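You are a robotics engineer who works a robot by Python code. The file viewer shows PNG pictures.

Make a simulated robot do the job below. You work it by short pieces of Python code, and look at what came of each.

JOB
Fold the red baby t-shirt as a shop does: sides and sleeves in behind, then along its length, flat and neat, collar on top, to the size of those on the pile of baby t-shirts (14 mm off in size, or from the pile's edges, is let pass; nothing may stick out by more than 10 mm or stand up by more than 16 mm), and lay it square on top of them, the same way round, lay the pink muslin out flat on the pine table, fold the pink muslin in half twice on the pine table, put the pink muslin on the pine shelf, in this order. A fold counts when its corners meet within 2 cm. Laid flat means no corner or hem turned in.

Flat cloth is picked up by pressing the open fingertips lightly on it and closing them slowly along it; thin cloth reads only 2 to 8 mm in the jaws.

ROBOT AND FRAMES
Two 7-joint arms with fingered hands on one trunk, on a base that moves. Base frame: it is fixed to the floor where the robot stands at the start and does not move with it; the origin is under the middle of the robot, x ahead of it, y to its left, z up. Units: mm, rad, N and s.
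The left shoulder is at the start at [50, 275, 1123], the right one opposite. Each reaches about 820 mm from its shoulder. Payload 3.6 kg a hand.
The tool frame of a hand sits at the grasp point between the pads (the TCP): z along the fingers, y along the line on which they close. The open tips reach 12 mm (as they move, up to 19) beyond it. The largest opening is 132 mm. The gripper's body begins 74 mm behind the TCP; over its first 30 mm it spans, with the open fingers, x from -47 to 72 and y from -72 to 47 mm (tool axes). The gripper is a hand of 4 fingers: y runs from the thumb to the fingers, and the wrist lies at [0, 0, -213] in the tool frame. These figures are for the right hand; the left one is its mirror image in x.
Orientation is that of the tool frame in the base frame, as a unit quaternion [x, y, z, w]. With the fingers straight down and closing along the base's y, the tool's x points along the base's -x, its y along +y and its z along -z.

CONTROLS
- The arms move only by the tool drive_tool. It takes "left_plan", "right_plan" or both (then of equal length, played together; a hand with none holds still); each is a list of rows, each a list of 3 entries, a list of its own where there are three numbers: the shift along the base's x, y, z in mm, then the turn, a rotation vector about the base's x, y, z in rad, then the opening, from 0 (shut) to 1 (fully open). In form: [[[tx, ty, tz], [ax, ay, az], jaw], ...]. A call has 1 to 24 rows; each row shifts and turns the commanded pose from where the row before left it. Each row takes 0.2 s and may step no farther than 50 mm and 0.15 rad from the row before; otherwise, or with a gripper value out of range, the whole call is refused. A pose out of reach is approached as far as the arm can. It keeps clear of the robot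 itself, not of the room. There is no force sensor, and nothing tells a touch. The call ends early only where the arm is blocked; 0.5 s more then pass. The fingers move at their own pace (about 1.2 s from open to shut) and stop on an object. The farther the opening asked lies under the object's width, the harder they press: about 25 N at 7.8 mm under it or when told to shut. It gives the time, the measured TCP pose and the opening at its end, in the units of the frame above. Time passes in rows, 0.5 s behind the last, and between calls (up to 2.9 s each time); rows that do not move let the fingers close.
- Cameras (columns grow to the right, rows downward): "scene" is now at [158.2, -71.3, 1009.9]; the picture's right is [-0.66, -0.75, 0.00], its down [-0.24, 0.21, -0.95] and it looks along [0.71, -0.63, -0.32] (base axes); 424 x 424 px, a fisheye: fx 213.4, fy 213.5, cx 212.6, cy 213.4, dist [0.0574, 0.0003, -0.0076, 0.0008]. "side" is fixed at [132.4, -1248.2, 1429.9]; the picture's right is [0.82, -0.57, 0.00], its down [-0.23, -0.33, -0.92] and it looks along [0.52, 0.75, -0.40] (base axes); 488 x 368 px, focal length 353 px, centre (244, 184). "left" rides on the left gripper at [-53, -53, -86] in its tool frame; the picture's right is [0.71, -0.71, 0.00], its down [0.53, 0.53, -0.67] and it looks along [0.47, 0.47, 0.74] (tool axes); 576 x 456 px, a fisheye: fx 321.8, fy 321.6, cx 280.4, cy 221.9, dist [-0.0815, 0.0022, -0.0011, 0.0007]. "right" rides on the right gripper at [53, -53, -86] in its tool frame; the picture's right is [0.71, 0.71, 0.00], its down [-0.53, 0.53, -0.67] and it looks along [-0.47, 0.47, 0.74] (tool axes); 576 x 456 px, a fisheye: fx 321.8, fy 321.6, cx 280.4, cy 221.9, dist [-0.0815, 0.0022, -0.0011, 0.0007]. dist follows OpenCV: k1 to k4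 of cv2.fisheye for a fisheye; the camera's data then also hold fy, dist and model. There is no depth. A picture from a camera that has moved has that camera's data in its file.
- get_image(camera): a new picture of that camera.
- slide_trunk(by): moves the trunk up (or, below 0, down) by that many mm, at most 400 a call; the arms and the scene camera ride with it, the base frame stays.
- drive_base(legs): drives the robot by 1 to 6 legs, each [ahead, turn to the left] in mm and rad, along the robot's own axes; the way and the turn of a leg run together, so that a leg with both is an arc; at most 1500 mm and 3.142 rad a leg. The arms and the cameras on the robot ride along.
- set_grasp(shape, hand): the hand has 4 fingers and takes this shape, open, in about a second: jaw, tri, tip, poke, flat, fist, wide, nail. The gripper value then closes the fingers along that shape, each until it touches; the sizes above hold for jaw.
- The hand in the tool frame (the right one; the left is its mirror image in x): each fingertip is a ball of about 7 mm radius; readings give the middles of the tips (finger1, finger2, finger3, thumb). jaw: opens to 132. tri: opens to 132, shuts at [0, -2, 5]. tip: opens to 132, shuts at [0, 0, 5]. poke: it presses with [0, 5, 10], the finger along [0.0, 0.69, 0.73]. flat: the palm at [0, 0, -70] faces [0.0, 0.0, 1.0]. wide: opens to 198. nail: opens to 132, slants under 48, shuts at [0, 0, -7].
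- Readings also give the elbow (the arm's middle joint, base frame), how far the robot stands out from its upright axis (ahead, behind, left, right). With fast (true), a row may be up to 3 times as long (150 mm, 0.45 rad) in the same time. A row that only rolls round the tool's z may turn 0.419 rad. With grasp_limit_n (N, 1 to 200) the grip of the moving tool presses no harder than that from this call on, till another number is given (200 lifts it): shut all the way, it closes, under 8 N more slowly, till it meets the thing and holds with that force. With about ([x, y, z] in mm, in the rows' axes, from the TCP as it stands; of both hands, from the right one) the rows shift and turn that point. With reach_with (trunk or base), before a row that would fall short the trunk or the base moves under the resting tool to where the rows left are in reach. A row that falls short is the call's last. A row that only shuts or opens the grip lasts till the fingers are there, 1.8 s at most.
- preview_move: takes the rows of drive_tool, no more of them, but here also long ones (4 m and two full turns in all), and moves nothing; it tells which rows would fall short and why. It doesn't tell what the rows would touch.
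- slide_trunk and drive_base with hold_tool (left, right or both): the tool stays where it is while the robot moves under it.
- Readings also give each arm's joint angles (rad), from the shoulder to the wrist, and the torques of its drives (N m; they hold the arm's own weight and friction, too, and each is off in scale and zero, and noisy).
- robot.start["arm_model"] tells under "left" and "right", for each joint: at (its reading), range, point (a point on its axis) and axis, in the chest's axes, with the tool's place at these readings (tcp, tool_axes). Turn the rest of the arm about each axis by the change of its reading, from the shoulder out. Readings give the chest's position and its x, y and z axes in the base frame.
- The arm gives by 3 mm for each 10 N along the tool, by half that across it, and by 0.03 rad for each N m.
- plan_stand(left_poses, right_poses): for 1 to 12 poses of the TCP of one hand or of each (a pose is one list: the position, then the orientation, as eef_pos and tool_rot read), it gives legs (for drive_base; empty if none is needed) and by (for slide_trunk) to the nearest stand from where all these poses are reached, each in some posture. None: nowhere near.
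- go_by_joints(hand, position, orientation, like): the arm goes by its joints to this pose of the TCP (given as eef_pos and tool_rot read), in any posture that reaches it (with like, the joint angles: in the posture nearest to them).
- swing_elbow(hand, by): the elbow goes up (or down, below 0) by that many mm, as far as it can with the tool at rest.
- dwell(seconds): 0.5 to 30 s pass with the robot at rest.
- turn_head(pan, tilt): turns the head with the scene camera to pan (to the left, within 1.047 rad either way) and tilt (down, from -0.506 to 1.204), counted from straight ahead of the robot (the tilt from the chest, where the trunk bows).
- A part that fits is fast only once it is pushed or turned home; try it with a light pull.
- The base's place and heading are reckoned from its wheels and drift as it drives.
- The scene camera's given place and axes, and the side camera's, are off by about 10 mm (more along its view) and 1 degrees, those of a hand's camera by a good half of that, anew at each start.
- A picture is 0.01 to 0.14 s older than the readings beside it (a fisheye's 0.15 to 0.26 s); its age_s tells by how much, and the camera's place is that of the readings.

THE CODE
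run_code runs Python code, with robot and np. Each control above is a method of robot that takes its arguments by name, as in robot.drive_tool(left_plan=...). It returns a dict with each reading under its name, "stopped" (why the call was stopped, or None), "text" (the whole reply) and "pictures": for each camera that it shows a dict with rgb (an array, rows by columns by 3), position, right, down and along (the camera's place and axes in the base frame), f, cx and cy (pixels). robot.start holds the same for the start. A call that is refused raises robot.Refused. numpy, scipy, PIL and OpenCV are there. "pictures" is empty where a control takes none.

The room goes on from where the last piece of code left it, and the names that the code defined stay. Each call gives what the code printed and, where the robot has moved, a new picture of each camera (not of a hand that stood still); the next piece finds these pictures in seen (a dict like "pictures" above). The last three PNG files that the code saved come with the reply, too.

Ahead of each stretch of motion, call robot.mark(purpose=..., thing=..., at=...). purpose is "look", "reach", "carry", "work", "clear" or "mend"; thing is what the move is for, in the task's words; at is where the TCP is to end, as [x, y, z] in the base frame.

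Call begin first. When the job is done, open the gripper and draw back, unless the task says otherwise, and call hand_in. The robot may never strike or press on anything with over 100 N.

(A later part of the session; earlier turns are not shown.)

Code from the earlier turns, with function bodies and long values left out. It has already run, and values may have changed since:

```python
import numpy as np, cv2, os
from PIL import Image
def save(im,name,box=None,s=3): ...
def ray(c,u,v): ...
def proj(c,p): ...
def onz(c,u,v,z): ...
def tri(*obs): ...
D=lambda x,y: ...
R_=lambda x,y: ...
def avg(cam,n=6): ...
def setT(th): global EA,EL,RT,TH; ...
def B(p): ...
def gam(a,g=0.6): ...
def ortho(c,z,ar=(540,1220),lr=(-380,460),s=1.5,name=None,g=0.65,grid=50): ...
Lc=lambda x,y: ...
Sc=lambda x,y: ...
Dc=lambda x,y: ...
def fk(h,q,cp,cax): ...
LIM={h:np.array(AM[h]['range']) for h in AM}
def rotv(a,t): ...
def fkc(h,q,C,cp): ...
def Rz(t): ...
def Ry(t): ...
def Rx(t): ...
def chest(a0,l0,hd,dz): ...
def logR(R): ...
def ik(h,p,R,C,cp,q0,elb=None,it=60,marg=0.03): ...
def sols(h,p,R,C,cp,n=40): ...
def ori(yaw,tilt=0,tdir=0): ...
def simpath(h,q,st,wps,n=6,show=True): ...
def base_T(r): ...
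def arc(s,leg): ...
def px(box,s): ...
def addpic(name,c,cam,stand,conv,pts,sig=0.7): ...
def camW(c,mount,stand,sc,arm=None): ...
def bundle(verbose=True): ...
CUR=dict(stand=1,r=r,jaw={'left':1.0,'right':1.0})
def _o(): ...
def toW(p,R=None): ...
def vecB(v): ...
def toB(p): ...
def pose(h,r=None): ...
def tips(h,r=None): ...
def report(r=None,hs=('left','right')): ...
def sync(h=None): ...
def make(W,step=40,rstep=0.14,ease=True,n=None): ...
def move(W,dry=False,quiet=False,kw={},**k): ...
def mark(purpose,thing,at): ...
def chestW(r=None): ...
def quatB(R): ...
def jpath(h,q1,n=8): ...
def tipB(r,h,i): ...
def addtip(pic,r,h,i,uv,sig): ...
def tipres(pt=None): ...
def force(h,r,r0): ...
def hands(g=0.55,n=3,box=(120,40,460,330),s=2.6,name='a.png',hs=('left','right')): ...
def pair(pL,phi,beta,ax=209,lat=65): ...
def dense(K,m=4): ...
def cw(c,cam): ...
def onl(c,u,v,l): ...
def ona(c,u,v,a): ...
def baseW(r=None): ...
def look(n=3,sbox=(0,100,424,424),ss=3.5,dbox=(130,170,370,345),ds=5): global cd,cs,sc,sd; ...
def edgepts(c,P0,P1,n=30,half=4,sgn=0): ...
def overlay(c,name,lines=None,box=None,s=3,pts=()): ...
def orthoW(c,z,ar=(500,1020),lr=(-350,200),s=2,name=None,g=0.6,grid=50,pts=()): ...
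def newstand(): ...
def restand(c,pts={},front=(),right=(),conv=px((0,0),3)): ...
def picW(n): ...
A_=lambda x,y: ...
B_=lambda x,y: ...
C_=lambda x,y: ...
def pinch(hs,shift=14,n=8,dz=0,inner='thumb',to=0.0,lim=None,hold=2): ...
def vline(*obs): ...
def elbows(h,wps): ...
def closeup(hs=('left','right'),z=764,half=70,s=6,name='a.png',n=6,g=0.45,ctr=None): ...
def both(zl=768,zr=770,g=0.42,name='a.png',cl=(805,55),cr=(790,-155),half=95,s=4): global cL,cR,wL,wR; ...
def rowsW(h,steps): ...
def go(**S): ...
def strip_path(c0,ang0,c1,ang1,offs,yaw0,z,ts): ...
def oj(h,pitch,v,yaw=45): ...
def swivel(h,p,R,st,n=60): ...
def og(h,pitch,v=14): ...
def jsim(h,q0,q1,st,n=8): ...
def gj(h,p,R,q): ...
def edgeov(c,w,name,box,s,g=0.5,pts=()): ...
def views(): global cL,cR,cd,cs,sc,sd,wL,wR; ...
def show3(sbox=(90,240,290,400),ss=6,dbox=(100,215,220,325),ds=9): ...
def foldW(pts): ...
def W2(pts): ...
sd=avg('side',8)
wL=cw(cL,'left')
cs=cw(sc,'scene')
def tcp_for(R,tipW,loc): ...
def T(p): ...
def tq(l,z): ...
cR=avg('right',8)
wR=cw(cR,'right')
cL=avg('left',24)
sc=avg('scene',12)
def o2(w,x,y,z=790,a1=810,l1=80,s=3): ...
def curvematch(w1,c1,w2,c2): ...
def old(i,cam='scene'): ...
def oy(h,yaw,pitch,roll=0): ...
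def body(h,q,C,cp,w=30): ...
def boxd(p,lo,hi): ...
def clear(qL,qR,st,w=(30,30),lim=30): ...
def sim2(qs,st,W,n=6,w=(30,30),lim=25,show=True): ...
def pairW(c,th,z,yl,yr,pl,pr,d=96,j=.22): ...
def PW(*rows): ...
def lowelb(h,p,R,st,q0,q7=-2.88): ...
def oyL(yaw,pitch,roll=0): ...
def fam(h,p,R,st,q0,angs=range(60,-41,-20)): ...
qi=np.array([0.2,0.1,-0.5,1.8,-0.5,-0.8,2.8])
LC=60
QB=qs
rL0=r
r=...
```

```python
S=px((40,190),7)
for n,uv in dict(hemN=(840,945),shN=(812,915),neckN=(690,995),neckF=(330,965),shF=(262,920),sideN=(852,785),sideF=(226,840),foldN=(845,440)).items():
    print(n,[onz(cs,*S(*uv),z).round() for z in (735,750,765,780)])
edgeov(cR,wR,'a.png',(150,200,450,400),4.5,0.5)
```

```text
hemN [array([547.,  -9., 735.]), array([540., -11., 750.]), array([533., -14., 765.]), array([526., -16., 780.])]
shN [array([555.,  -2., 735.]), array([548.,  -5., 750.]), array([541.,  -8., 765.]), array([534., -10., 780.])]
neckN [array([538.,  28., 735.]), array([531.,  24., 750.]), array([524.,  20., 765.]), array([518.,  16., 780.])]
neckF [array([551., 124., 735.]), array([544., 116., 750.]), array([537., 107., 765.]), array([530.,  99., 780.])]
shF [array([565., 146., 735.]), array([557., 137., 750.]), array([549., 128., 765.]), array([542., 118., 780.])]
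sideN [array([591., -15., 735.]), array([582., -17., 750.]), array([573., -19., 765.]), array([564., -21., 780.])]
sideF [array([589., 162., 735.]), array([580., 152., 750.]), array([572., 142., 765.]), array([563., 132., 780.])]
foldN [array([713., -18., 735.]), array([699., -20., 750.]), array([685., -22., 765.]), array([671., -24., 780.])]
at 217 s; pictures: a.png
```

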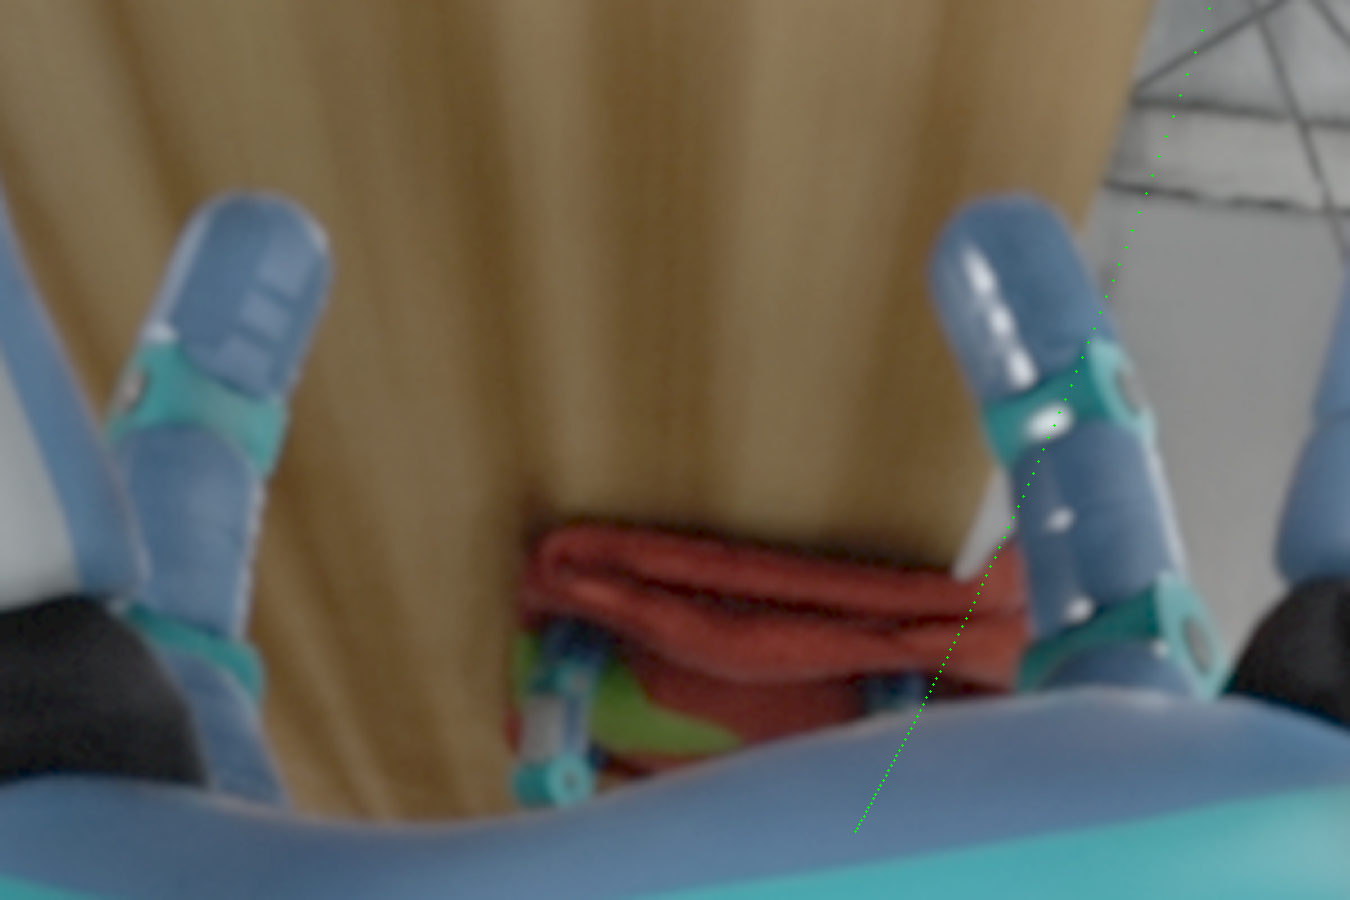

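```python
mark('clear','red baby t-shirt',(632,LC,868))
r=move({'left':[((630,LC,797),ori(225),None),((630,LC,825),ori(225,4,0),None),((634,LC,868),ori(240,16,0),.7)]},step=16)
mark('reach','red baby t-shirt',(504,LC,868))
r=robot.drive_base(legs=[[-130,0]]); CUR['r']=r; sync(); report(); print(baseW())
sc=avg('scene',6); cs=cw(sc,'scene'); overlay(cs,'a.png')
```

```text
t 219.0 stopped None
left tcp [633.9  59.6 867.9] z [ 0.27  0.   -0.96] y [ 0.83 -0.5   0.24] w 91.5 elb [432. 267. 932.] q [ 0.53  0.21 -0.64  1.98  0.33 -2.01  0.38]
    tips [[-0.3, 52.6, 6.1], [0.5, -52.1, 5.9]] tq [ 8.37 -0.65  2.32  2.64 -0.15  0.14 -0.01]
t 220.7 stopped None
left tcp [500.2  59.2 867.1] z [ 0.27 -0.   -0.96] y [ 0.83 -0.5   0.24] w 91.8 elb [297. 268. 932.] q [ 0.53  0.22 -0.64  1.98  0.32 -2.01  0.38]
    tips [[-0.1, 53.4, 5.6], [0.1, -52.2, 6.0]] tq [ 8.76 -0.91  2.3   2.83 -0.1   0.04  0.02]
right tcp [ 526.6 -275.1  867.3] z [ 0.17 -0.   -0.99] y [-0.7   0.71 -0.12] w 90.3 elb [ 329. -512. 1032.] q [ 0.7   0.78 -0.77  1.98  0.91 -1.7  -1.31]
    tips [[-0.2, 52.0, 4.8], [-0.2, -53.6, 5.2]] tq [10.81  4.27  5.98  1.59  0.06  0.12 -0.03]
[ 93.17 -48.45   0.  ]
at 221 s; pictures: scene, right, left, side, a.png
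```

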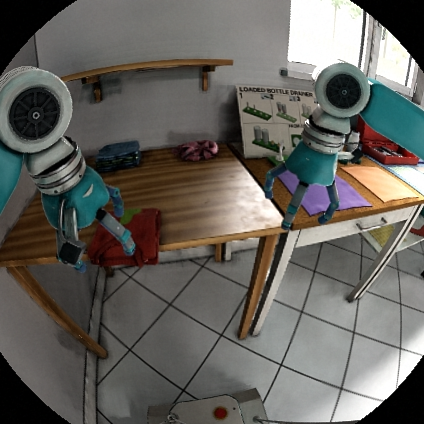

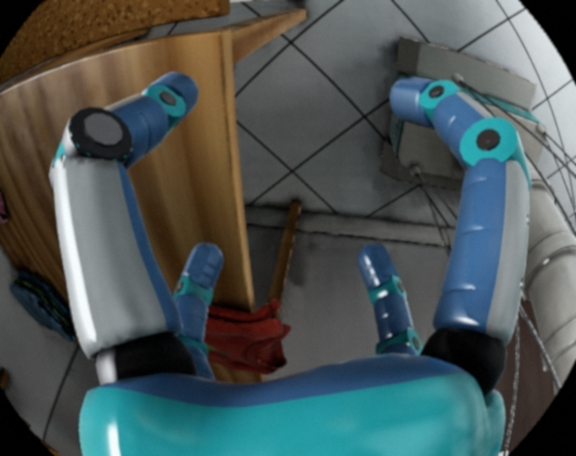

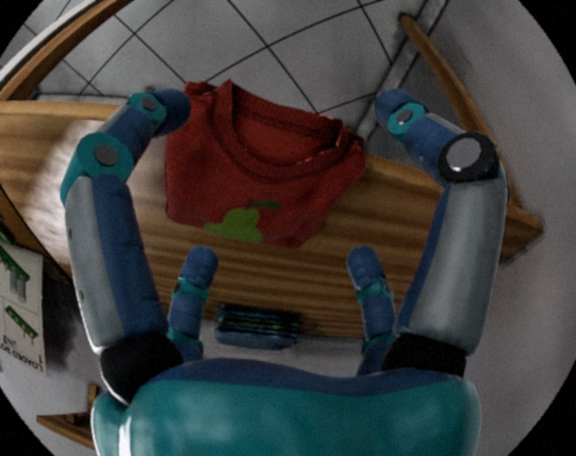

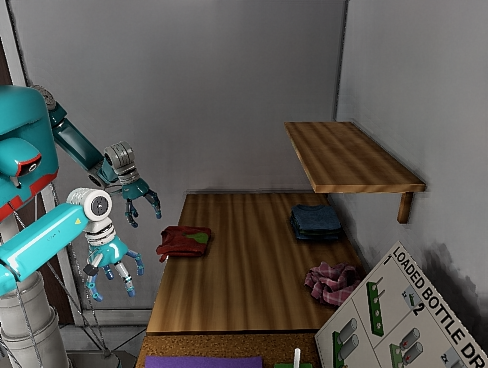

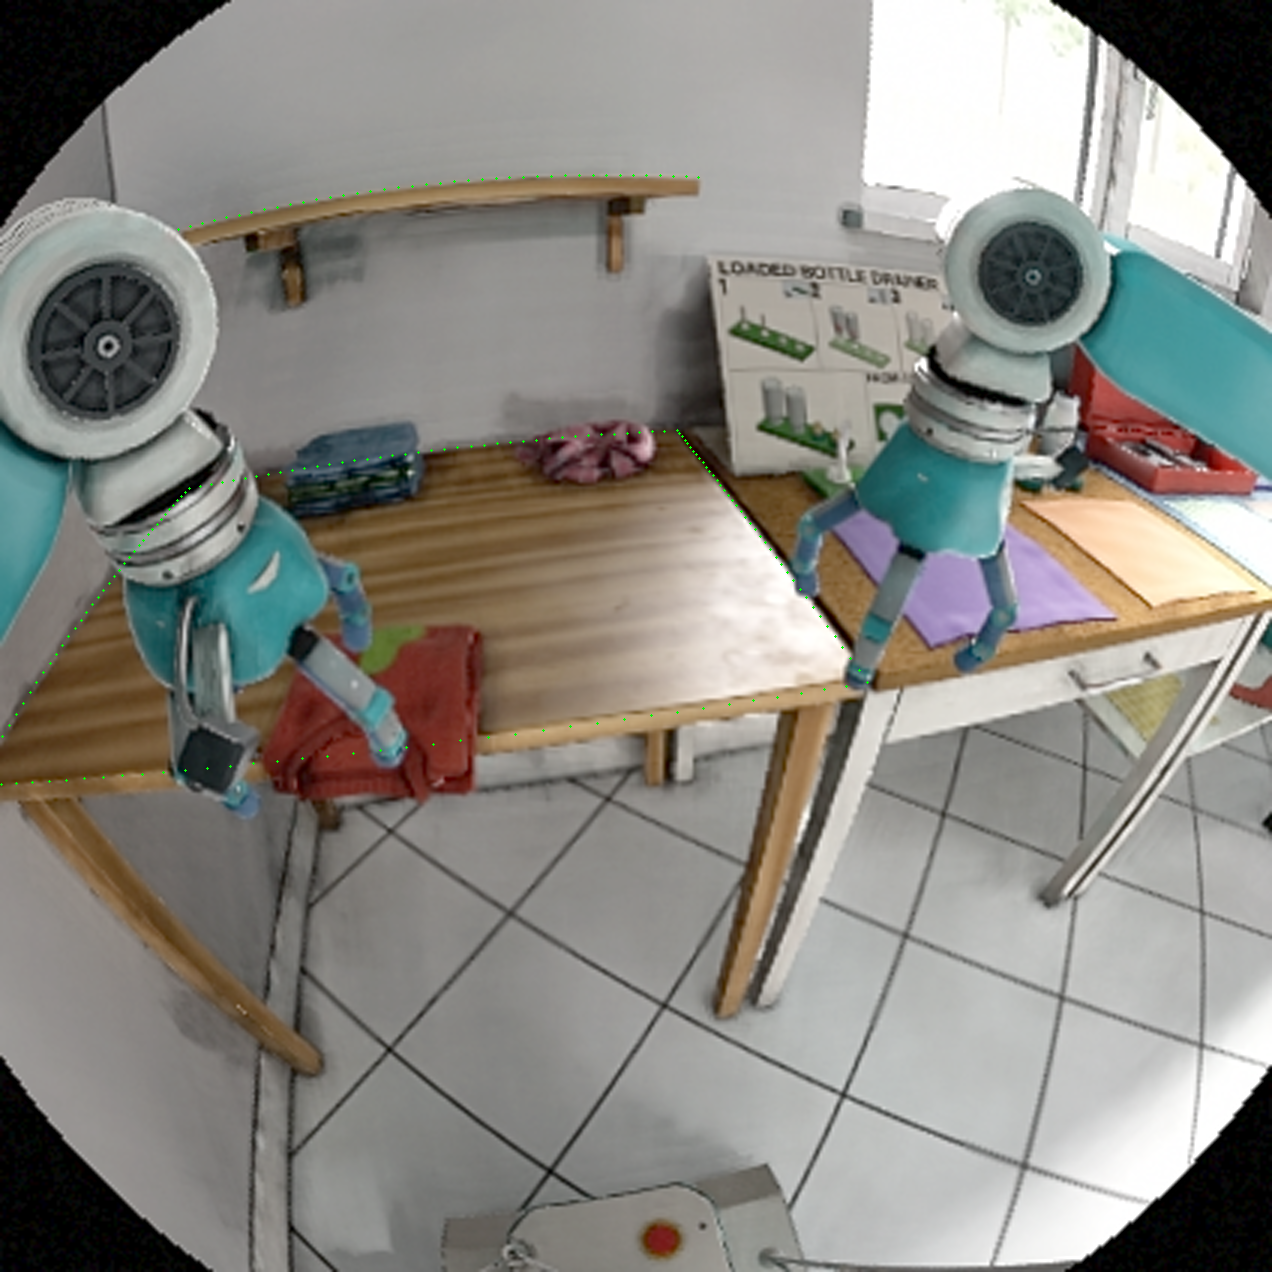

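```python
views()
edgeov(cL,wL,'a.png',(150,60,390,260),6,0.5)
i1=edgeov(cR,wR,None,(195,280,315,385),7,0.5); i2=edgeov(sc,cs,None,(75,195,180,285),735/90,0.5)
Image.fromarray(np.hstack([i1[:735],i2[:735]])).save('b.png')
sd=avg('side',10); cd=cw(sd,'side'); edgeov(sd,cd,'c.png',(145,210,225,275),14,0.55)
```

```text
at 221 s; pictures: a.png, b.png, c.png
```

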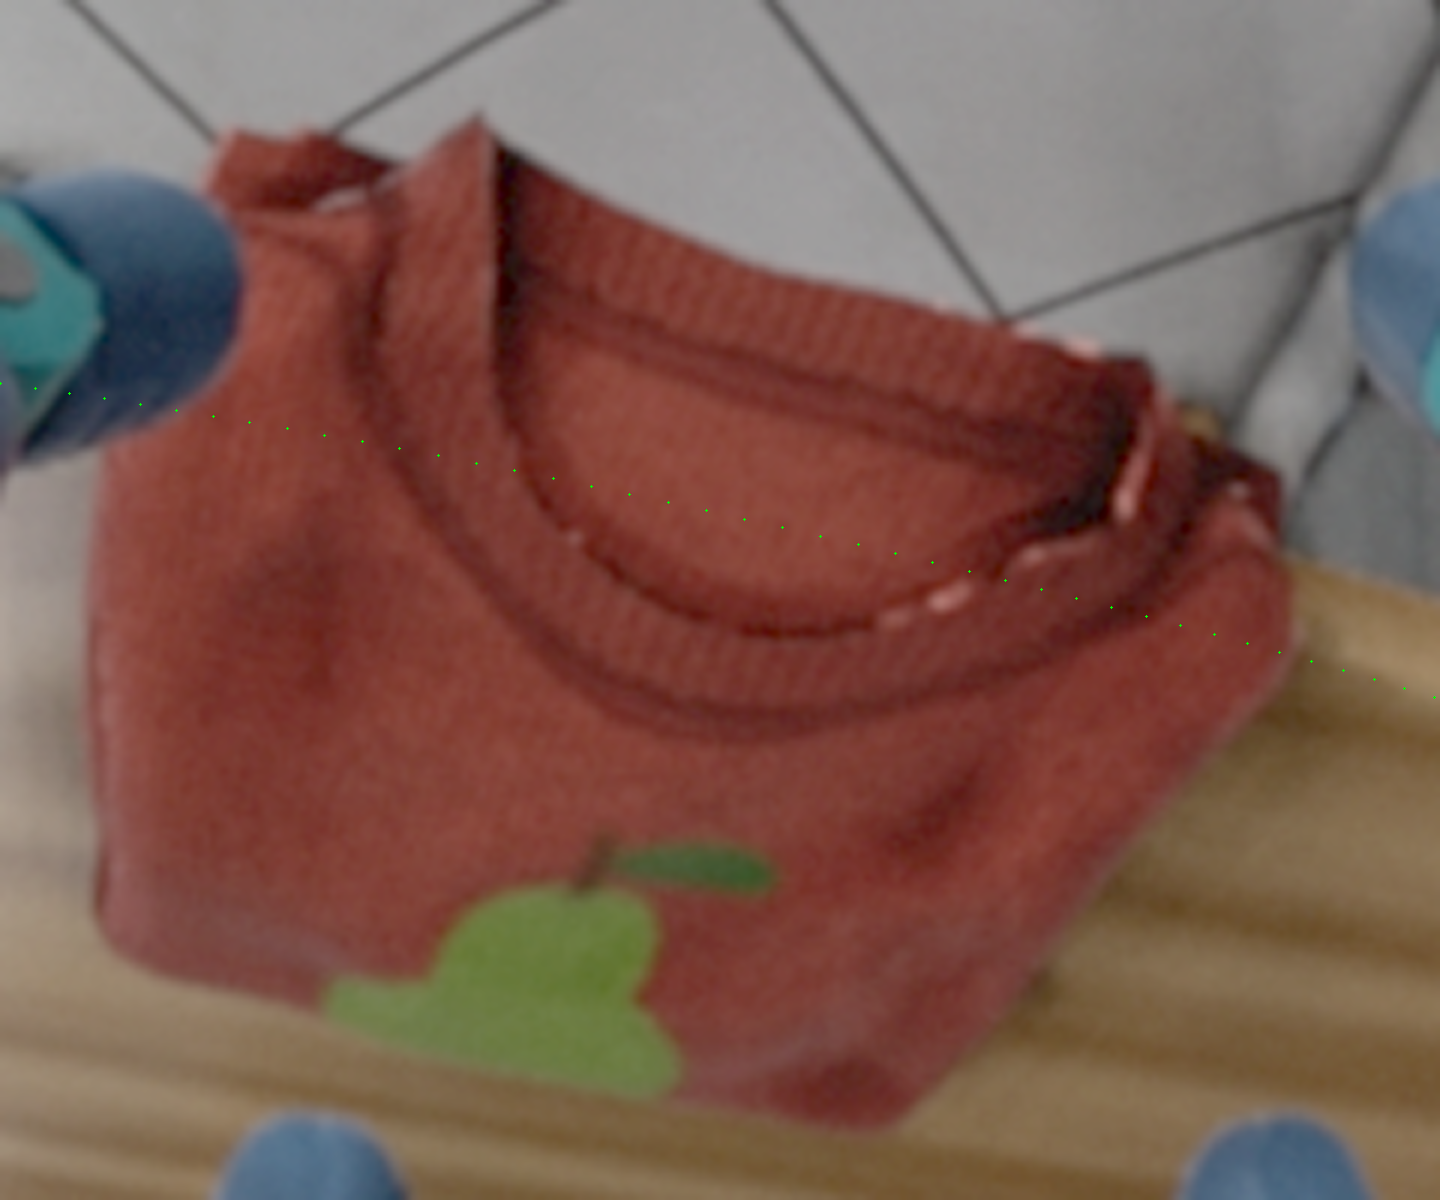

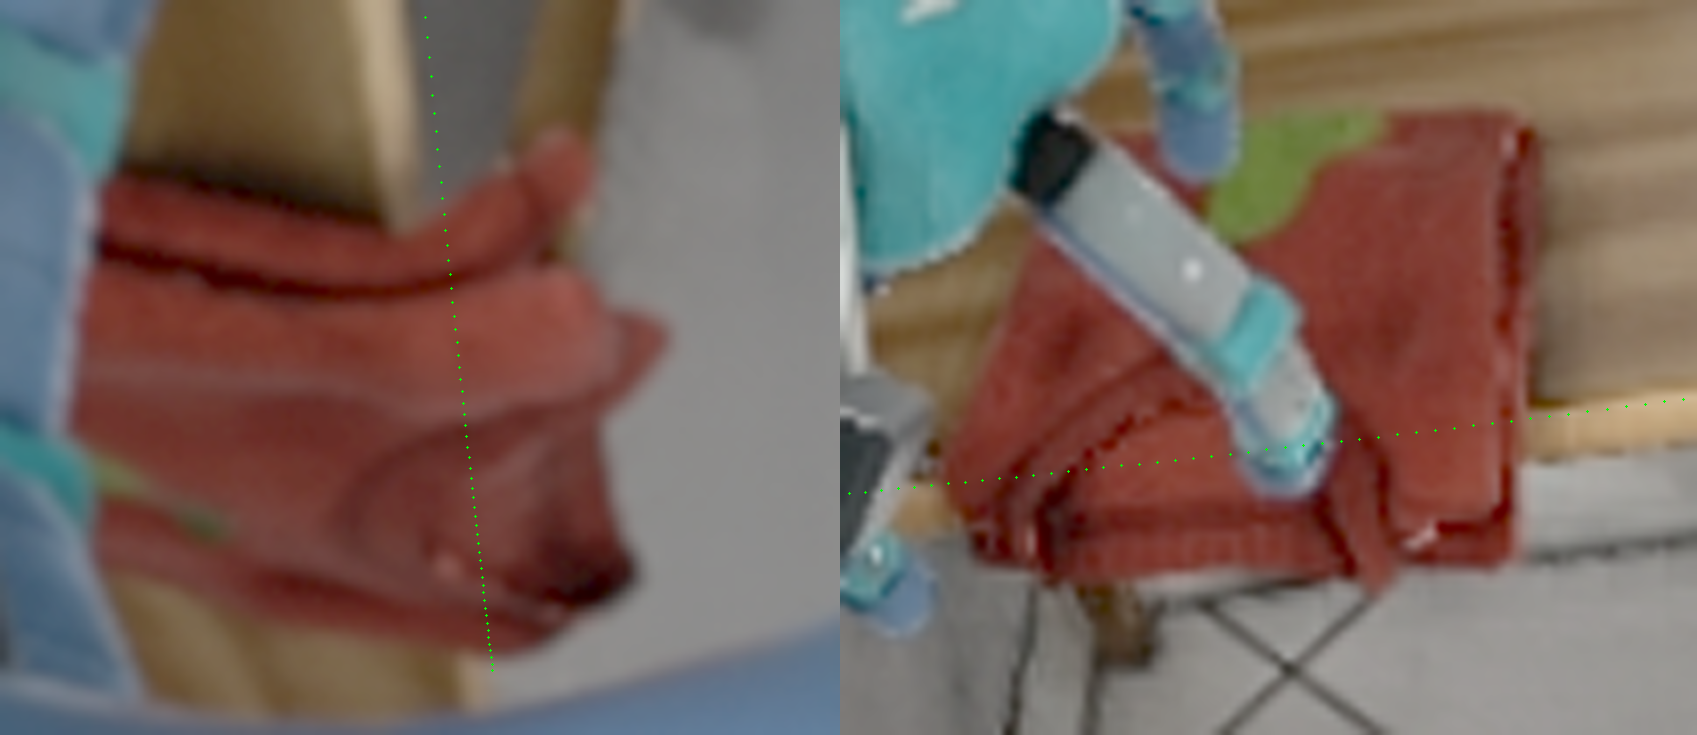

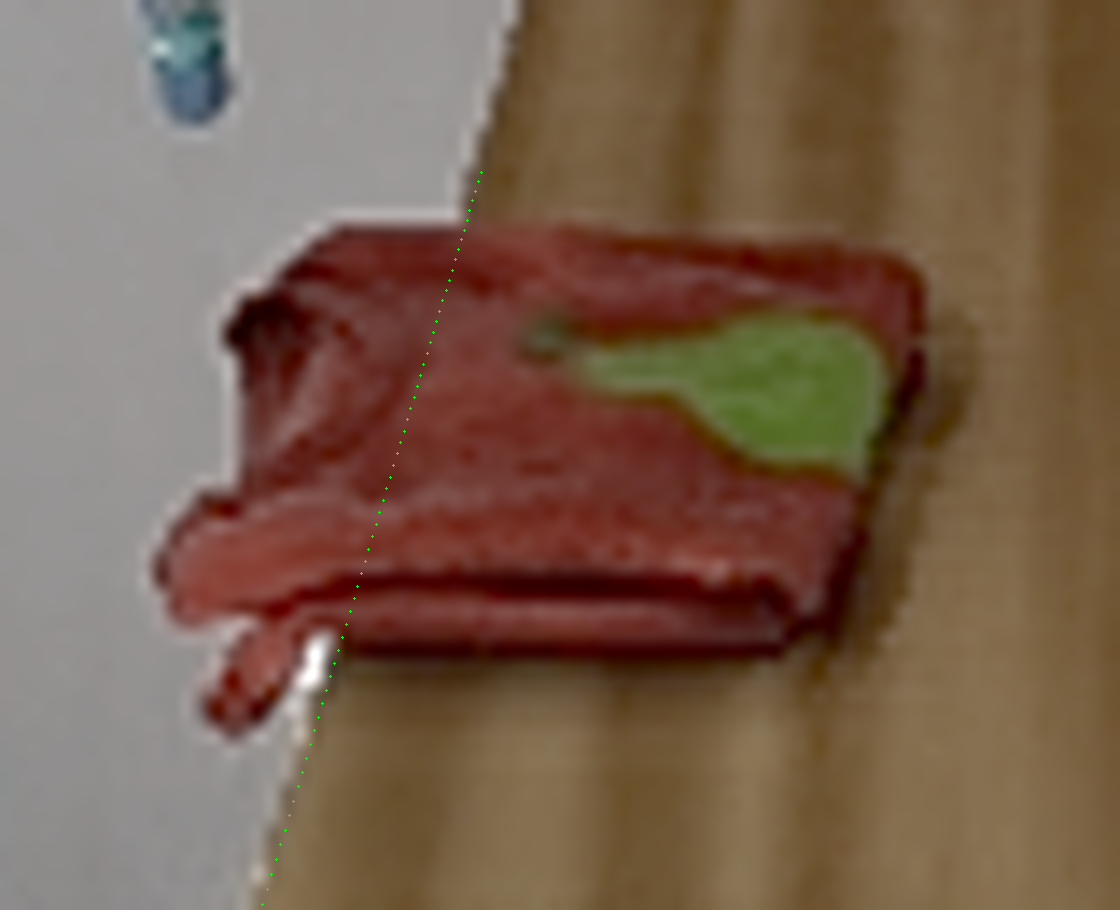

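```python
PL=px((150,60),6); PR=px((195,280),7); S=lambda x,y:px((75,195),735/90)(x-840,y); D=px((145,210),14)
print('hemN',tri((wL,*PL(232,130)),(wR,*PR(570,135)),(cs,*S(1510,565)),(cd,*D(225,725))))
print('shN',tri((wL,*PL(240,215)),(wR,*PR(575,272)),(cs,*S(1500,520)),(cd,*D(178,610))))
print('neckN',tri((wL,*PL(480,115)),(wR,*PR(668,330)),(cs,*S(1380,595)),(cd,*D(157,575))))
print('neckF',tri((wL,*PL(1145,362)),(wR,*PR(636,575)),(cs,*S(1045,580)),(cd,*D(228,335))))
print('hemF',tri((wL,*PL(1282,475)),(cs,*S(972,560))))
print('shF',tri((wL,*PL(1240,500)),(cs,*S(985,525))))
print('edge seen by L',onz(wL,*PL(1300,635),759.5),onz(wL,*PL(1430,690),759.5),' by R',onz(wR,*PR(385,228),759.5),onz(wR,*PR(345,20),759.5))
print('top L edge', onz(wL,*PL(1298,640),785), 'N', onz(wL,*PL(100,480),780))
```

```text
hemN (array([552.14, -10.53, 732.79]), [2.5, 8.0, 2.1, 5.7])
shN (array([545.32,  -6.9 , 759.32]), [4.5, 9.1, 4.2, 8.5])
neckN (array([531.44,  21.58, 751.29]), [2.7, 7.0, 1.3, 5.6])
neckF (array([533.15, 101.6 , 767.48]), [3.0, 6.7, 0.9, 4.6])
hemF (array([538.67, 121.51, 769.26]), [0.5, 0.5])
shF (array([523.67, 105.35, 795.67]), [1.7, 1.7])
edge seen by L [571.82 141.4  759.5 ] [574.99 163.94 759.5 ]  by R [586.7  -16.38 759.5 ] [588.62 -75.06 759.5 ]
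top L edge [548.83 126.94 785.  ] N [569.88 -12.92 780.  ]
at 221 s; pictures: none, as the robot has not moved
```

```python
ST1=(93.2,-48.5,0,90); qs={h:np.array(CUR['r'][h+'_joint angles']) for h in('left','right')}
pw=np.array([500.,108,948]); Rw=oy('left',-5,10); F=fam('left',pw,Rw,ST1,qi,angs=(20,12)); qw=F[1][2]; print(F)
C,cp=chestW()
for t in np.linspace(0,1,9):
    q=qs['left']+(qw-qs['left'])*t; x,R,pts,_=fkc('left',q,C,cp); Pb,_=body('left',q,C,cp,92)
    print(x.round(),R[:,2].round(2),pts[3].round(),'packet',round(min(boxd(p,[528,-16,730],[700,133,795])-r for v in Pb.values() for p,r in v)),clear(q,qs['right'],np.array(ST1,float),(92,92),40))
qs['left']=qw
sim2(qs,ST1,{'right':[((512,-190,912),oy('right',10,45),.7),((500,-10,948),oy('right',15,10),.7)]},w=(92,92));
```

```text
[(20, array([ 51., 256., 884.]), array([-0.24,  0.12, -0.57,  2.34, -0.65, -0.75,  2.9 ])), (12, array([ 34., 223., 887.]), array([-0.31,  0.02, -0.52,  2.34, -0.57, -0.67,  2.73]))]
[500.  60. 867.] [ 0.27  0.   -0.96] [298. 267. 932.] packet 67 {}
[507.  45. 860.] [ 0.39 -0.1  -0.92] [268. 265. 914.] packet 51 {}
[514.  37. 860.] [ 0.5  -0.18 -0.85] [236. 262. 900.] packet 42 {}
[521.  36. 867.] [ 0.62 -0.22 -0.75] [204. 258. 889.] packet 39 {}
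[525.  41. 879.] [ 0.73 -0.24 -0.64] [170. 253. 881.] packet 42 {}
[526.  53. 895.] [ 0.82 -0.22 -0.53] [137. 247. 877.] packet 51 {}
[523.  70. 915.] [ 0.9  -0.18 -0.4 ] [104. 240. 877.] packet 67 {}
[516.  90. 937.] [ 0.95 -0.13 -0.27] [ 71. 232. 879.] packet 92 {}
[503. 111. 961.] [ 0.99 -0.08 -0.14] [ 39. 223. 886.] packet 123 {}
r [ 512. -190.  912.] err 0 elb [ 318. -495. 1001.] wr [ 362. -216. 1064.] [ 0.66  0.72 -1.    2.35  0.19 -1.6  -1.16]
      {}
r [500. -10. 948.] err 0 elb [ 334. -350.  953.] wr [295. -65. 985.] [ 0.74  0.24 -1.4   2.   -0.68 -1.55 -0.98]
      {}
at 221 s; pictures: none, as the robot has not moved
```

```python
mark('reach','red baby t-shirt',(500,108,758))
gj('left',pw,Rw,qw)
r=move({'right':[((512,-190,912),oy('right',10,45),.7),((500,-6,948),oy('right',15,10),.7)]},step=45)
r=robot.slide_trunk(by=-190); CUR['r']=r; sync(); report(); print(chestW())
views(); edgeov(cL,wL,'a.png',(0,0,576,456),2.2,0.5); edgeov(cR,wR,'b.png',(0,0,576,456),2.2,0.5); edgeov(sc,cs,'c.png',(20,130,260,330),5.5)
```

```text
t 227.7 stopped None
left tcp [500.5 108.  948.3] z [ 0.98 -0.09 -0.17] y [-0.06  0.72 -0.69] w 91.8 elb [ 411.  352. 1121.] q [ 1.24  0.69 -2.03  2.35  2.7   1.93  1.3 ]
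    tips [[-0.1, 53.4, 5.6], [0.1, -52.2, 6.0]] tq [ 9.23  2.27  2.89  1.55 -0.62  0.39 -0.01]
t 230.5 stopped None
right tcp [499.6  -6.  948.4] z [ 0.95  0.25 -0.17] y [-0.3   0.65 -0.69] w 90.3 elb [ 328. -345.  951.] q [ 0.69  0.21 -1.38  1.98 -0.69 -1.52 -1.  ]
    tips [[-0.2, 52.0, 4.8], [-0.2, -53.6, 5.2]] tq [ 8.23 -1.7   5.02  3.56 -0.47  0.31 -0.07]
t 232.6 stopped the arm was blocked; the commanded pose is now the measured one
left tcp [500.  106.5 899.1] z [ 0.98 -0.08 -0.18] y [-0.06  0.72 -0.69] w 91.8 elb [ 369.  390. 1023.] q [ 0.98  0.76 -1.78  2.34  2.54  1.79  1.05]
    tips [[-0.1, 53.4, 5.6], [0.1, -52.2, 6.0]] tq [ 8.2   2.38  3.62  2.29 -0.56  0.17  0.01]
right tcp [499.6  -5.6 898.3] z [ 0.95  0.25 -0.18] y [-0.3   0.65 -0.7 ] w 90.3 elb [ 305. -346.  891.] q [ 0.6   0.2  -1.33  1.96 -0.75 -1.45 -1.06]
    tips [[-0.2, 52.0, 4.8], [-0.2, -53.6, 5.2]] tq [ 7.49 -2.36  4.23  3.57 -0.51  0.27 -0.04]
(array([[ 1.  , -0.01,  0.03],
       [ 0.01,  1.  ,  0.  ],
       [-0.03, -0.  ,  1.  ]]), array([ 100.45,  -49.14, 1148.3 ]))
at 233 s; pictures: scene, right, left, side, a.png, b.png, c.png
```

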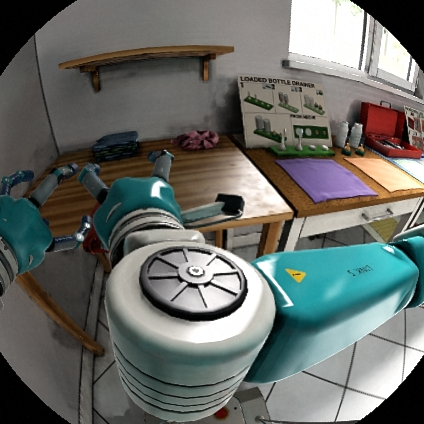

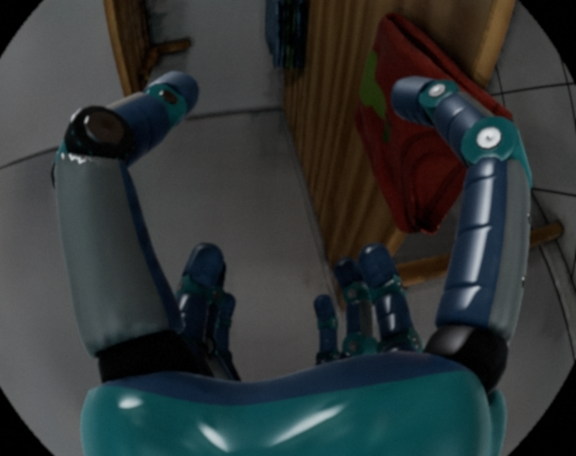

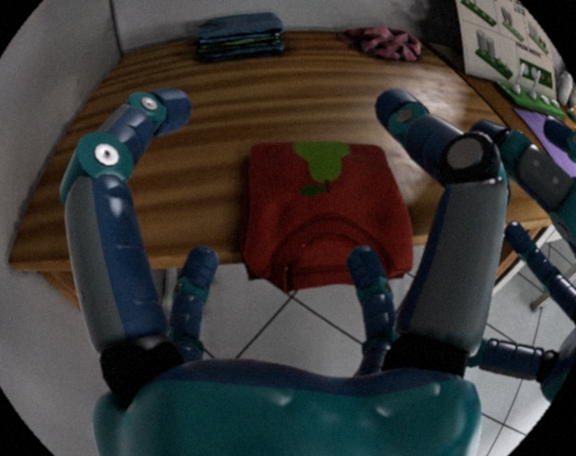

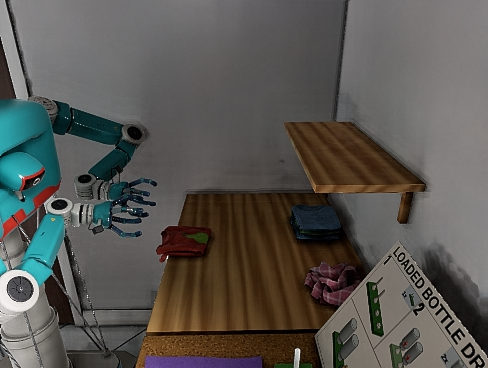

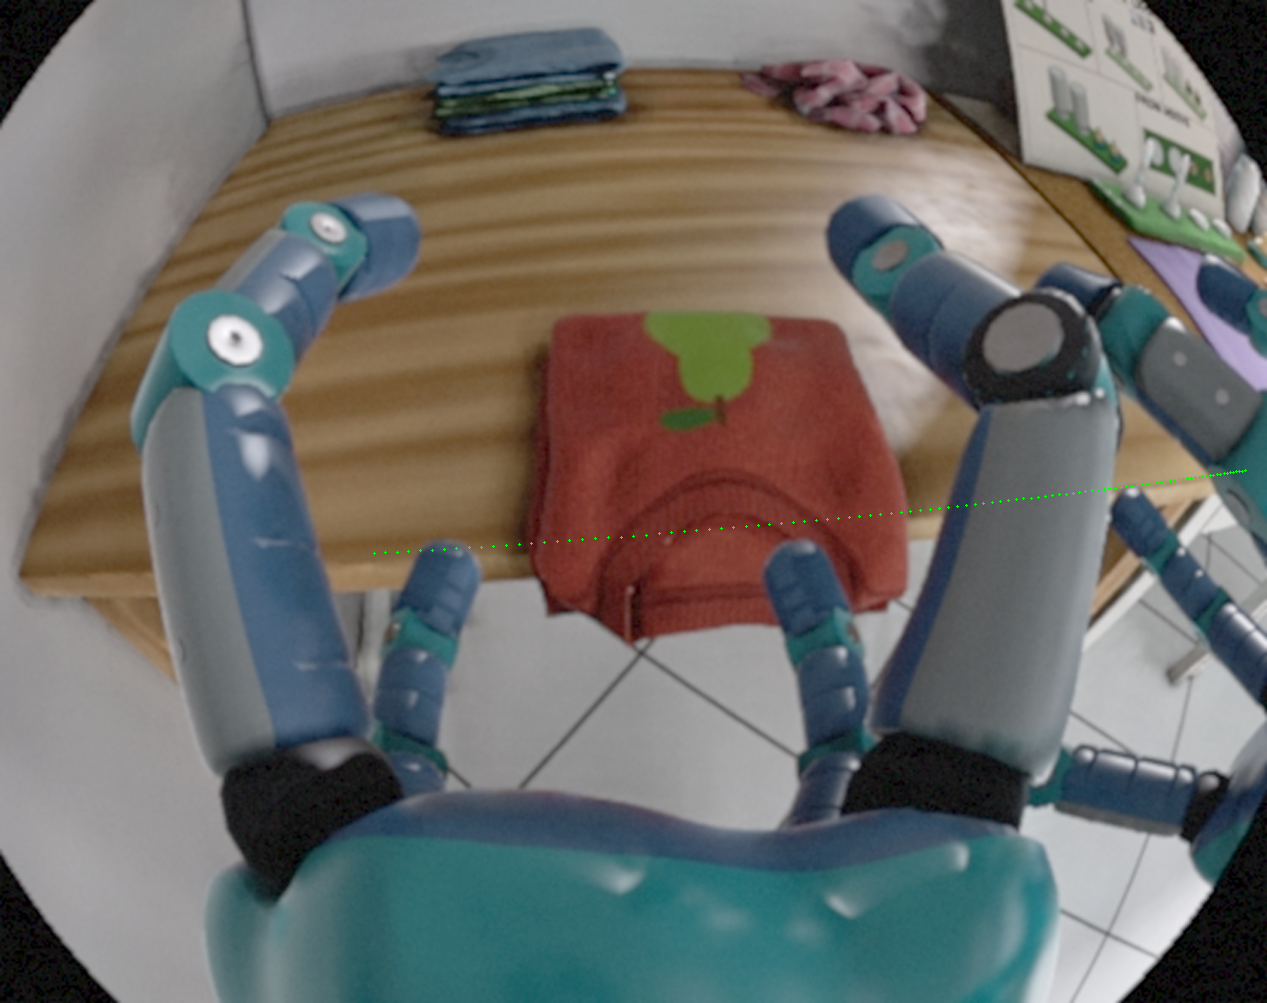

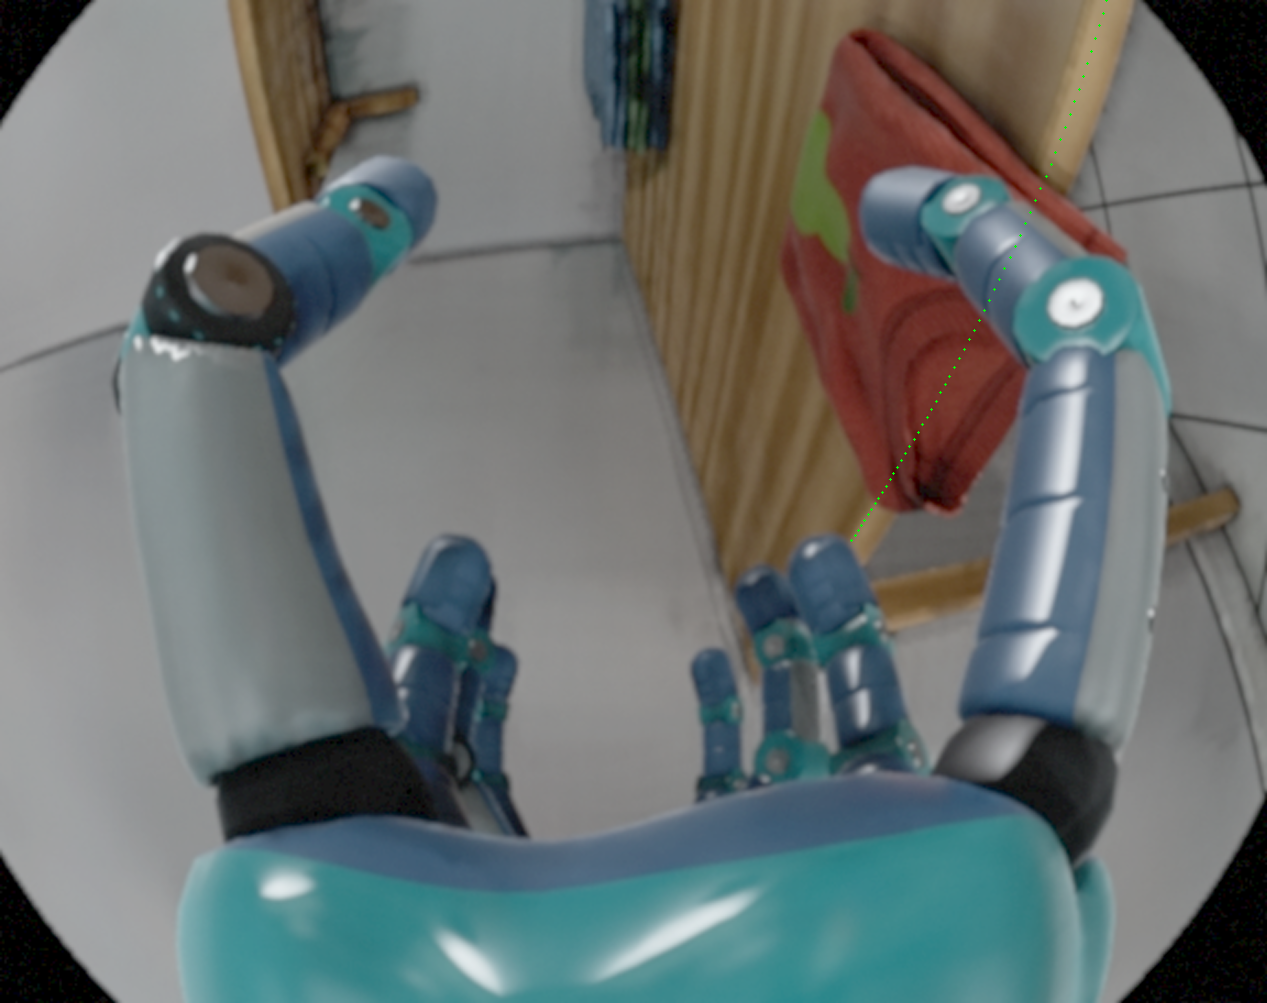

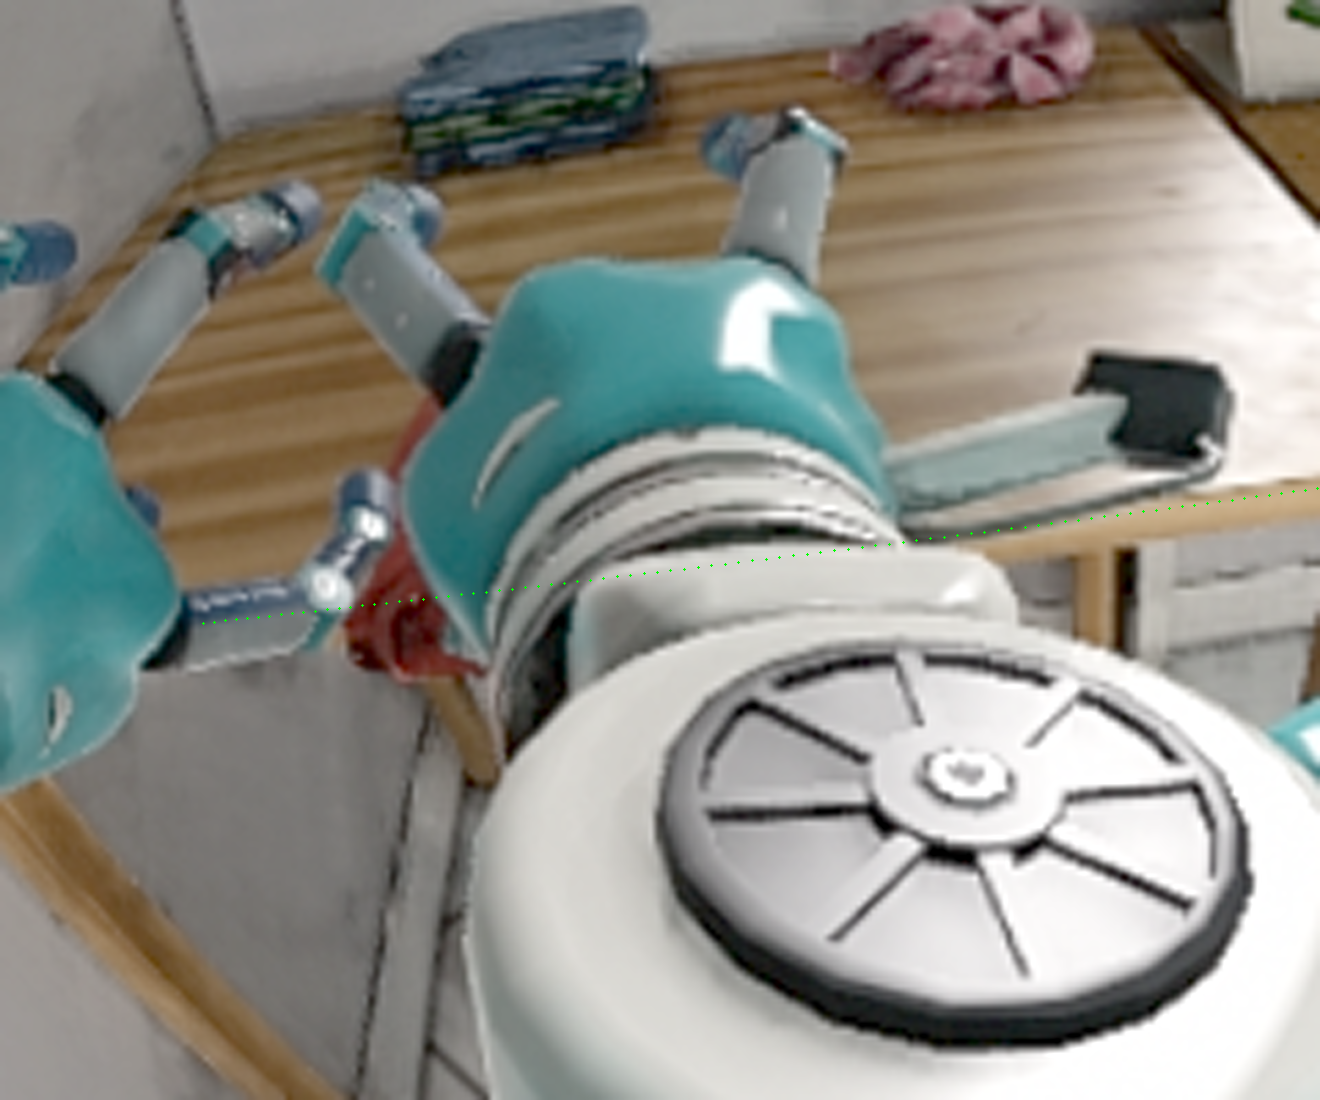

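```python
print(CUR['r']['text'])
print(robot.start['text'][:200] if 'text' in robot.start else '')
sd=avg('side',8); save(gam(sd['rgb'],0.55),'c.png',(0,70,240,290),5)
print(LIM['left'])
```

```text
t: 232.6
left_eef_pos: [474.6, -194.7, 899.1]
left_tool_rot: [-0.036, 0.766, -0.431, 0.476]
left_gripper_width: 91.8
left_shape: jaw
left_fingertips: [[-53.1, -0.3, 4.9], [-0.1, 53.4, 5.6], [53.1, 0.9, 5.7], [0.1, -52.2, 6.0]]
left_joint angles: [0.976, 0.761, -1.777, 2.339, 2.541, 1.791, 1.052]
left_joint torques: [8.2, 2.38, 3.62, 2.29, -0.56, 0.17, 0.01]
left_elbow: [527.9, 113.1, 1022.9]
right_eef_pos: [410.6, -286.8, 898.3]
right_tool_rot: [-0.169, 0.748, -0.343, 0.542]
right_gripper_width: 90.3
right_shape: jaw
right_fingertips: [[53.4, 0.4, 5.0], [-0.2, 52.0, 4.8], [-52.4, -0.1, 4.8], [-0.2, -53.6, 5.2]]
right_joint angles: [0.6, 0.195, -1.33, 1.962, -0.75, -1.447, -1.058]
right_joint torques: [7.49, -2.36, 4.23, 3.57, -0.51, 0.27, -0.04]
right_elbow: [57.0, -456.1, 891.2]
trunk travel left (down, up): [-425.0, 250.0]
robot x, y, heading: [52.2, -91.8, -0.598]
stands out: [430.0, 260.0, 510.0, 360.0]
chest position: [57.3, -96.1, 1148.3]
chest axes: [[0.8259, -0.563, -0.0291], [0.5633, 0.8263, -0.0003], [0.0242, -0.0161, 0.9996]]
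head pan, tilt: [-0.199, 0.649]
stopped: the arm was blocked; the commanded pose is now the measured one
t: 0.0
left_eef_pos: [414.3, -59.6, 1081.7]
left_tool_rot: [0.003, 1.0, 0.003, 0.001]
left_gripper_width: 132.0
left_shape: jaw
left_fingertips: [[-72.5, 0.5, 5.2], [0.7, 73.5, 5.1], [73.2, -0.3, 5.2]
[[-1.15  2.97]
 [-0.4   2.57]
 [-2.57  2.57]
 [ 0.03  2.51]
 [-2.86  2.86]
 [-2.01  2.01]
 [-3.    3.  ]]
at 233 s; pictures: c.png
```

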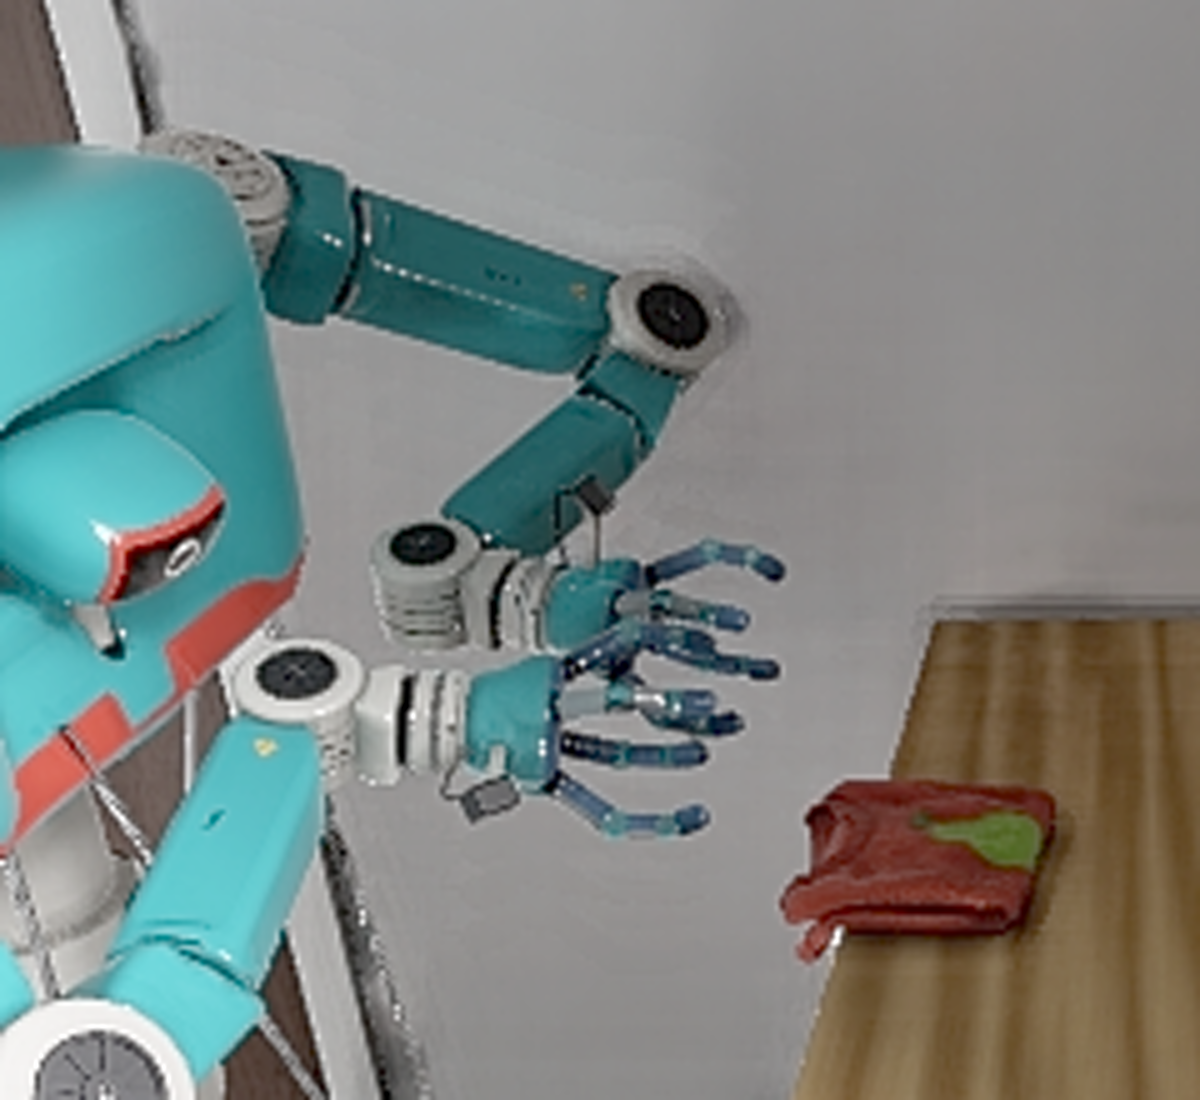

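```python
def chest(a0,l0,hd,dz): return Rz(hd)@Ry(0.03), np.array([a0,l0,1098.+dz])+Rz(hd)@np.array([7.,0,0])
def ik(h,p,R,C,cp,q0,elb=None,it=60,marg=0.03):
    q=np.array(q0,float); lo,hi=LIM[h][:,0]+marg,LIM[h][:,1]-marg
    for k in range(it):
        x,Rq,pts,axs=fkc(h,q,C,cp)
        e=np.r_[(p-x)/300,logR(R@Rq.T)]; J0=np.r_[np.cross(axs,x-pts).T/300,axs.T]; free=np.ones(7)
        for _ in range(3):
            J=J0*free; Jp=J.T@np.linalg.inv(J@J.T+1e-4*np.eye(6)); dq=Jp@e
            if elb is not None and k<it-12:
                Je=np.cross(axs,pts[3]-pts).T/300; Je[:,3:]=0
                dq+=0.5*free*((np.eye(7)-Jp@J)@((Je*free).T@((elb-pts[3])/300)))
            hit=((q<=lo+1e-9)&(dq<0))|((q>=hi-1e-9)&(dq>0))
            if not hit.any(): break
            free[hit]=0
        n=np.abs(dq).max(); dq*=min(1,0.3/max(n,1e-9)); q=np.clip(q+dq,lo,hi)
        if elb is None and np.abs(e).max()<1e-4: break
    x,Rq,pts,axs=fkc(h,q,C,cp)
    return q,np.linalg.norm(p-x)+300*np.linalg.norm(logR(R@Rq.T)),pts
def lmax(sh,wr):
    d=np.linalg.norm(wr-sh); u=(wr-sh)/d; x=(313**2-290**2+d*d)/(2*d); return (sh+u*x)[1]+np.sqrt(max(0,313**2-x*x))*np.sqrt(1-u[1]**2)
qs={h:np.array(CUR['r'][h+'_joint angles']) for h in('left','right')}
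ST=(93.2,-48.5,0,50); C,cp=chest(*ST); print(fkc('left',qs['left'],C,cp)[2][[1,3,5]].round())
Wm={'left':[((503,92,885),oy('left',2,9),.7),((503,95,820),oy('left',4,9),.7),((500,100,800),oy('left',4,9),.7)],'right':[((500,-22,885),oy('right',17,10),.7),((500,-18,820),oy('right',17,10),.7),((500,-12,800),oy('right',17,10),.7)]}
q2=sim2(qs,ST,Wm,w=(92,92))
for p,R,_ in Wm['left']: print('lmax',lmax(fkc('left',q2['left'],C,cp)[2][1],np.array(p)-R[:,2]*213).round())
```

```text
[[ 136.  232. 1157.]
 [ 371.  390. 1022.]
 [ 292.  124.  938.]]
l [503.  92. 885.] err 0 elb [372. 353. 990.] wr [291.  85. 919.] [ 0.92  0.61 -1.73  2.22  2.54  1.93  1.03]
r [500. -22. 885.] err 0 elb [ 300. -371.  891.] wr [298. -84. 922.] [ 0.58  0.28 -1.35  1.99 -0.76 -1.38 -1.02]
      {'Lup-wallL': 20, 'Lfing-Rfing': 21}
l [503.  95. 820.] err 0 elb [353. 343. 960.] wr [291.  80. 854.] [ 0.83  0.55 -1.79  2.01  2.48  1.87  1.15]
r [500. -18. 820.] err 0 elb [ 283. -368.  881.] wr [298. -80. 857.] [ 0.53  0.26 -1.41  1.79 -0.87 -1.28 -0.84]
      {'Lfing-Rfing': 22}
l [500. 100. 800.] err 0 elb [346. 343. 952.] wr [288.  85. 834.] [ 0.8   0.54 -1.81  1.95  2.46  1.85  1.19]
r [500. -12. 800.] err 0 elb [ 279. -360.  878.] wr [298. -74. 837.] [ 0.52  0.23 -1.43  1.71 -0.9  -1.26 -0.79]
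      {'Lfing-Rfing': 21}
lmax 375.0
lmax 365.0
lmax 366.0
at 233 s; pictures: none, as the robot has not moved
```

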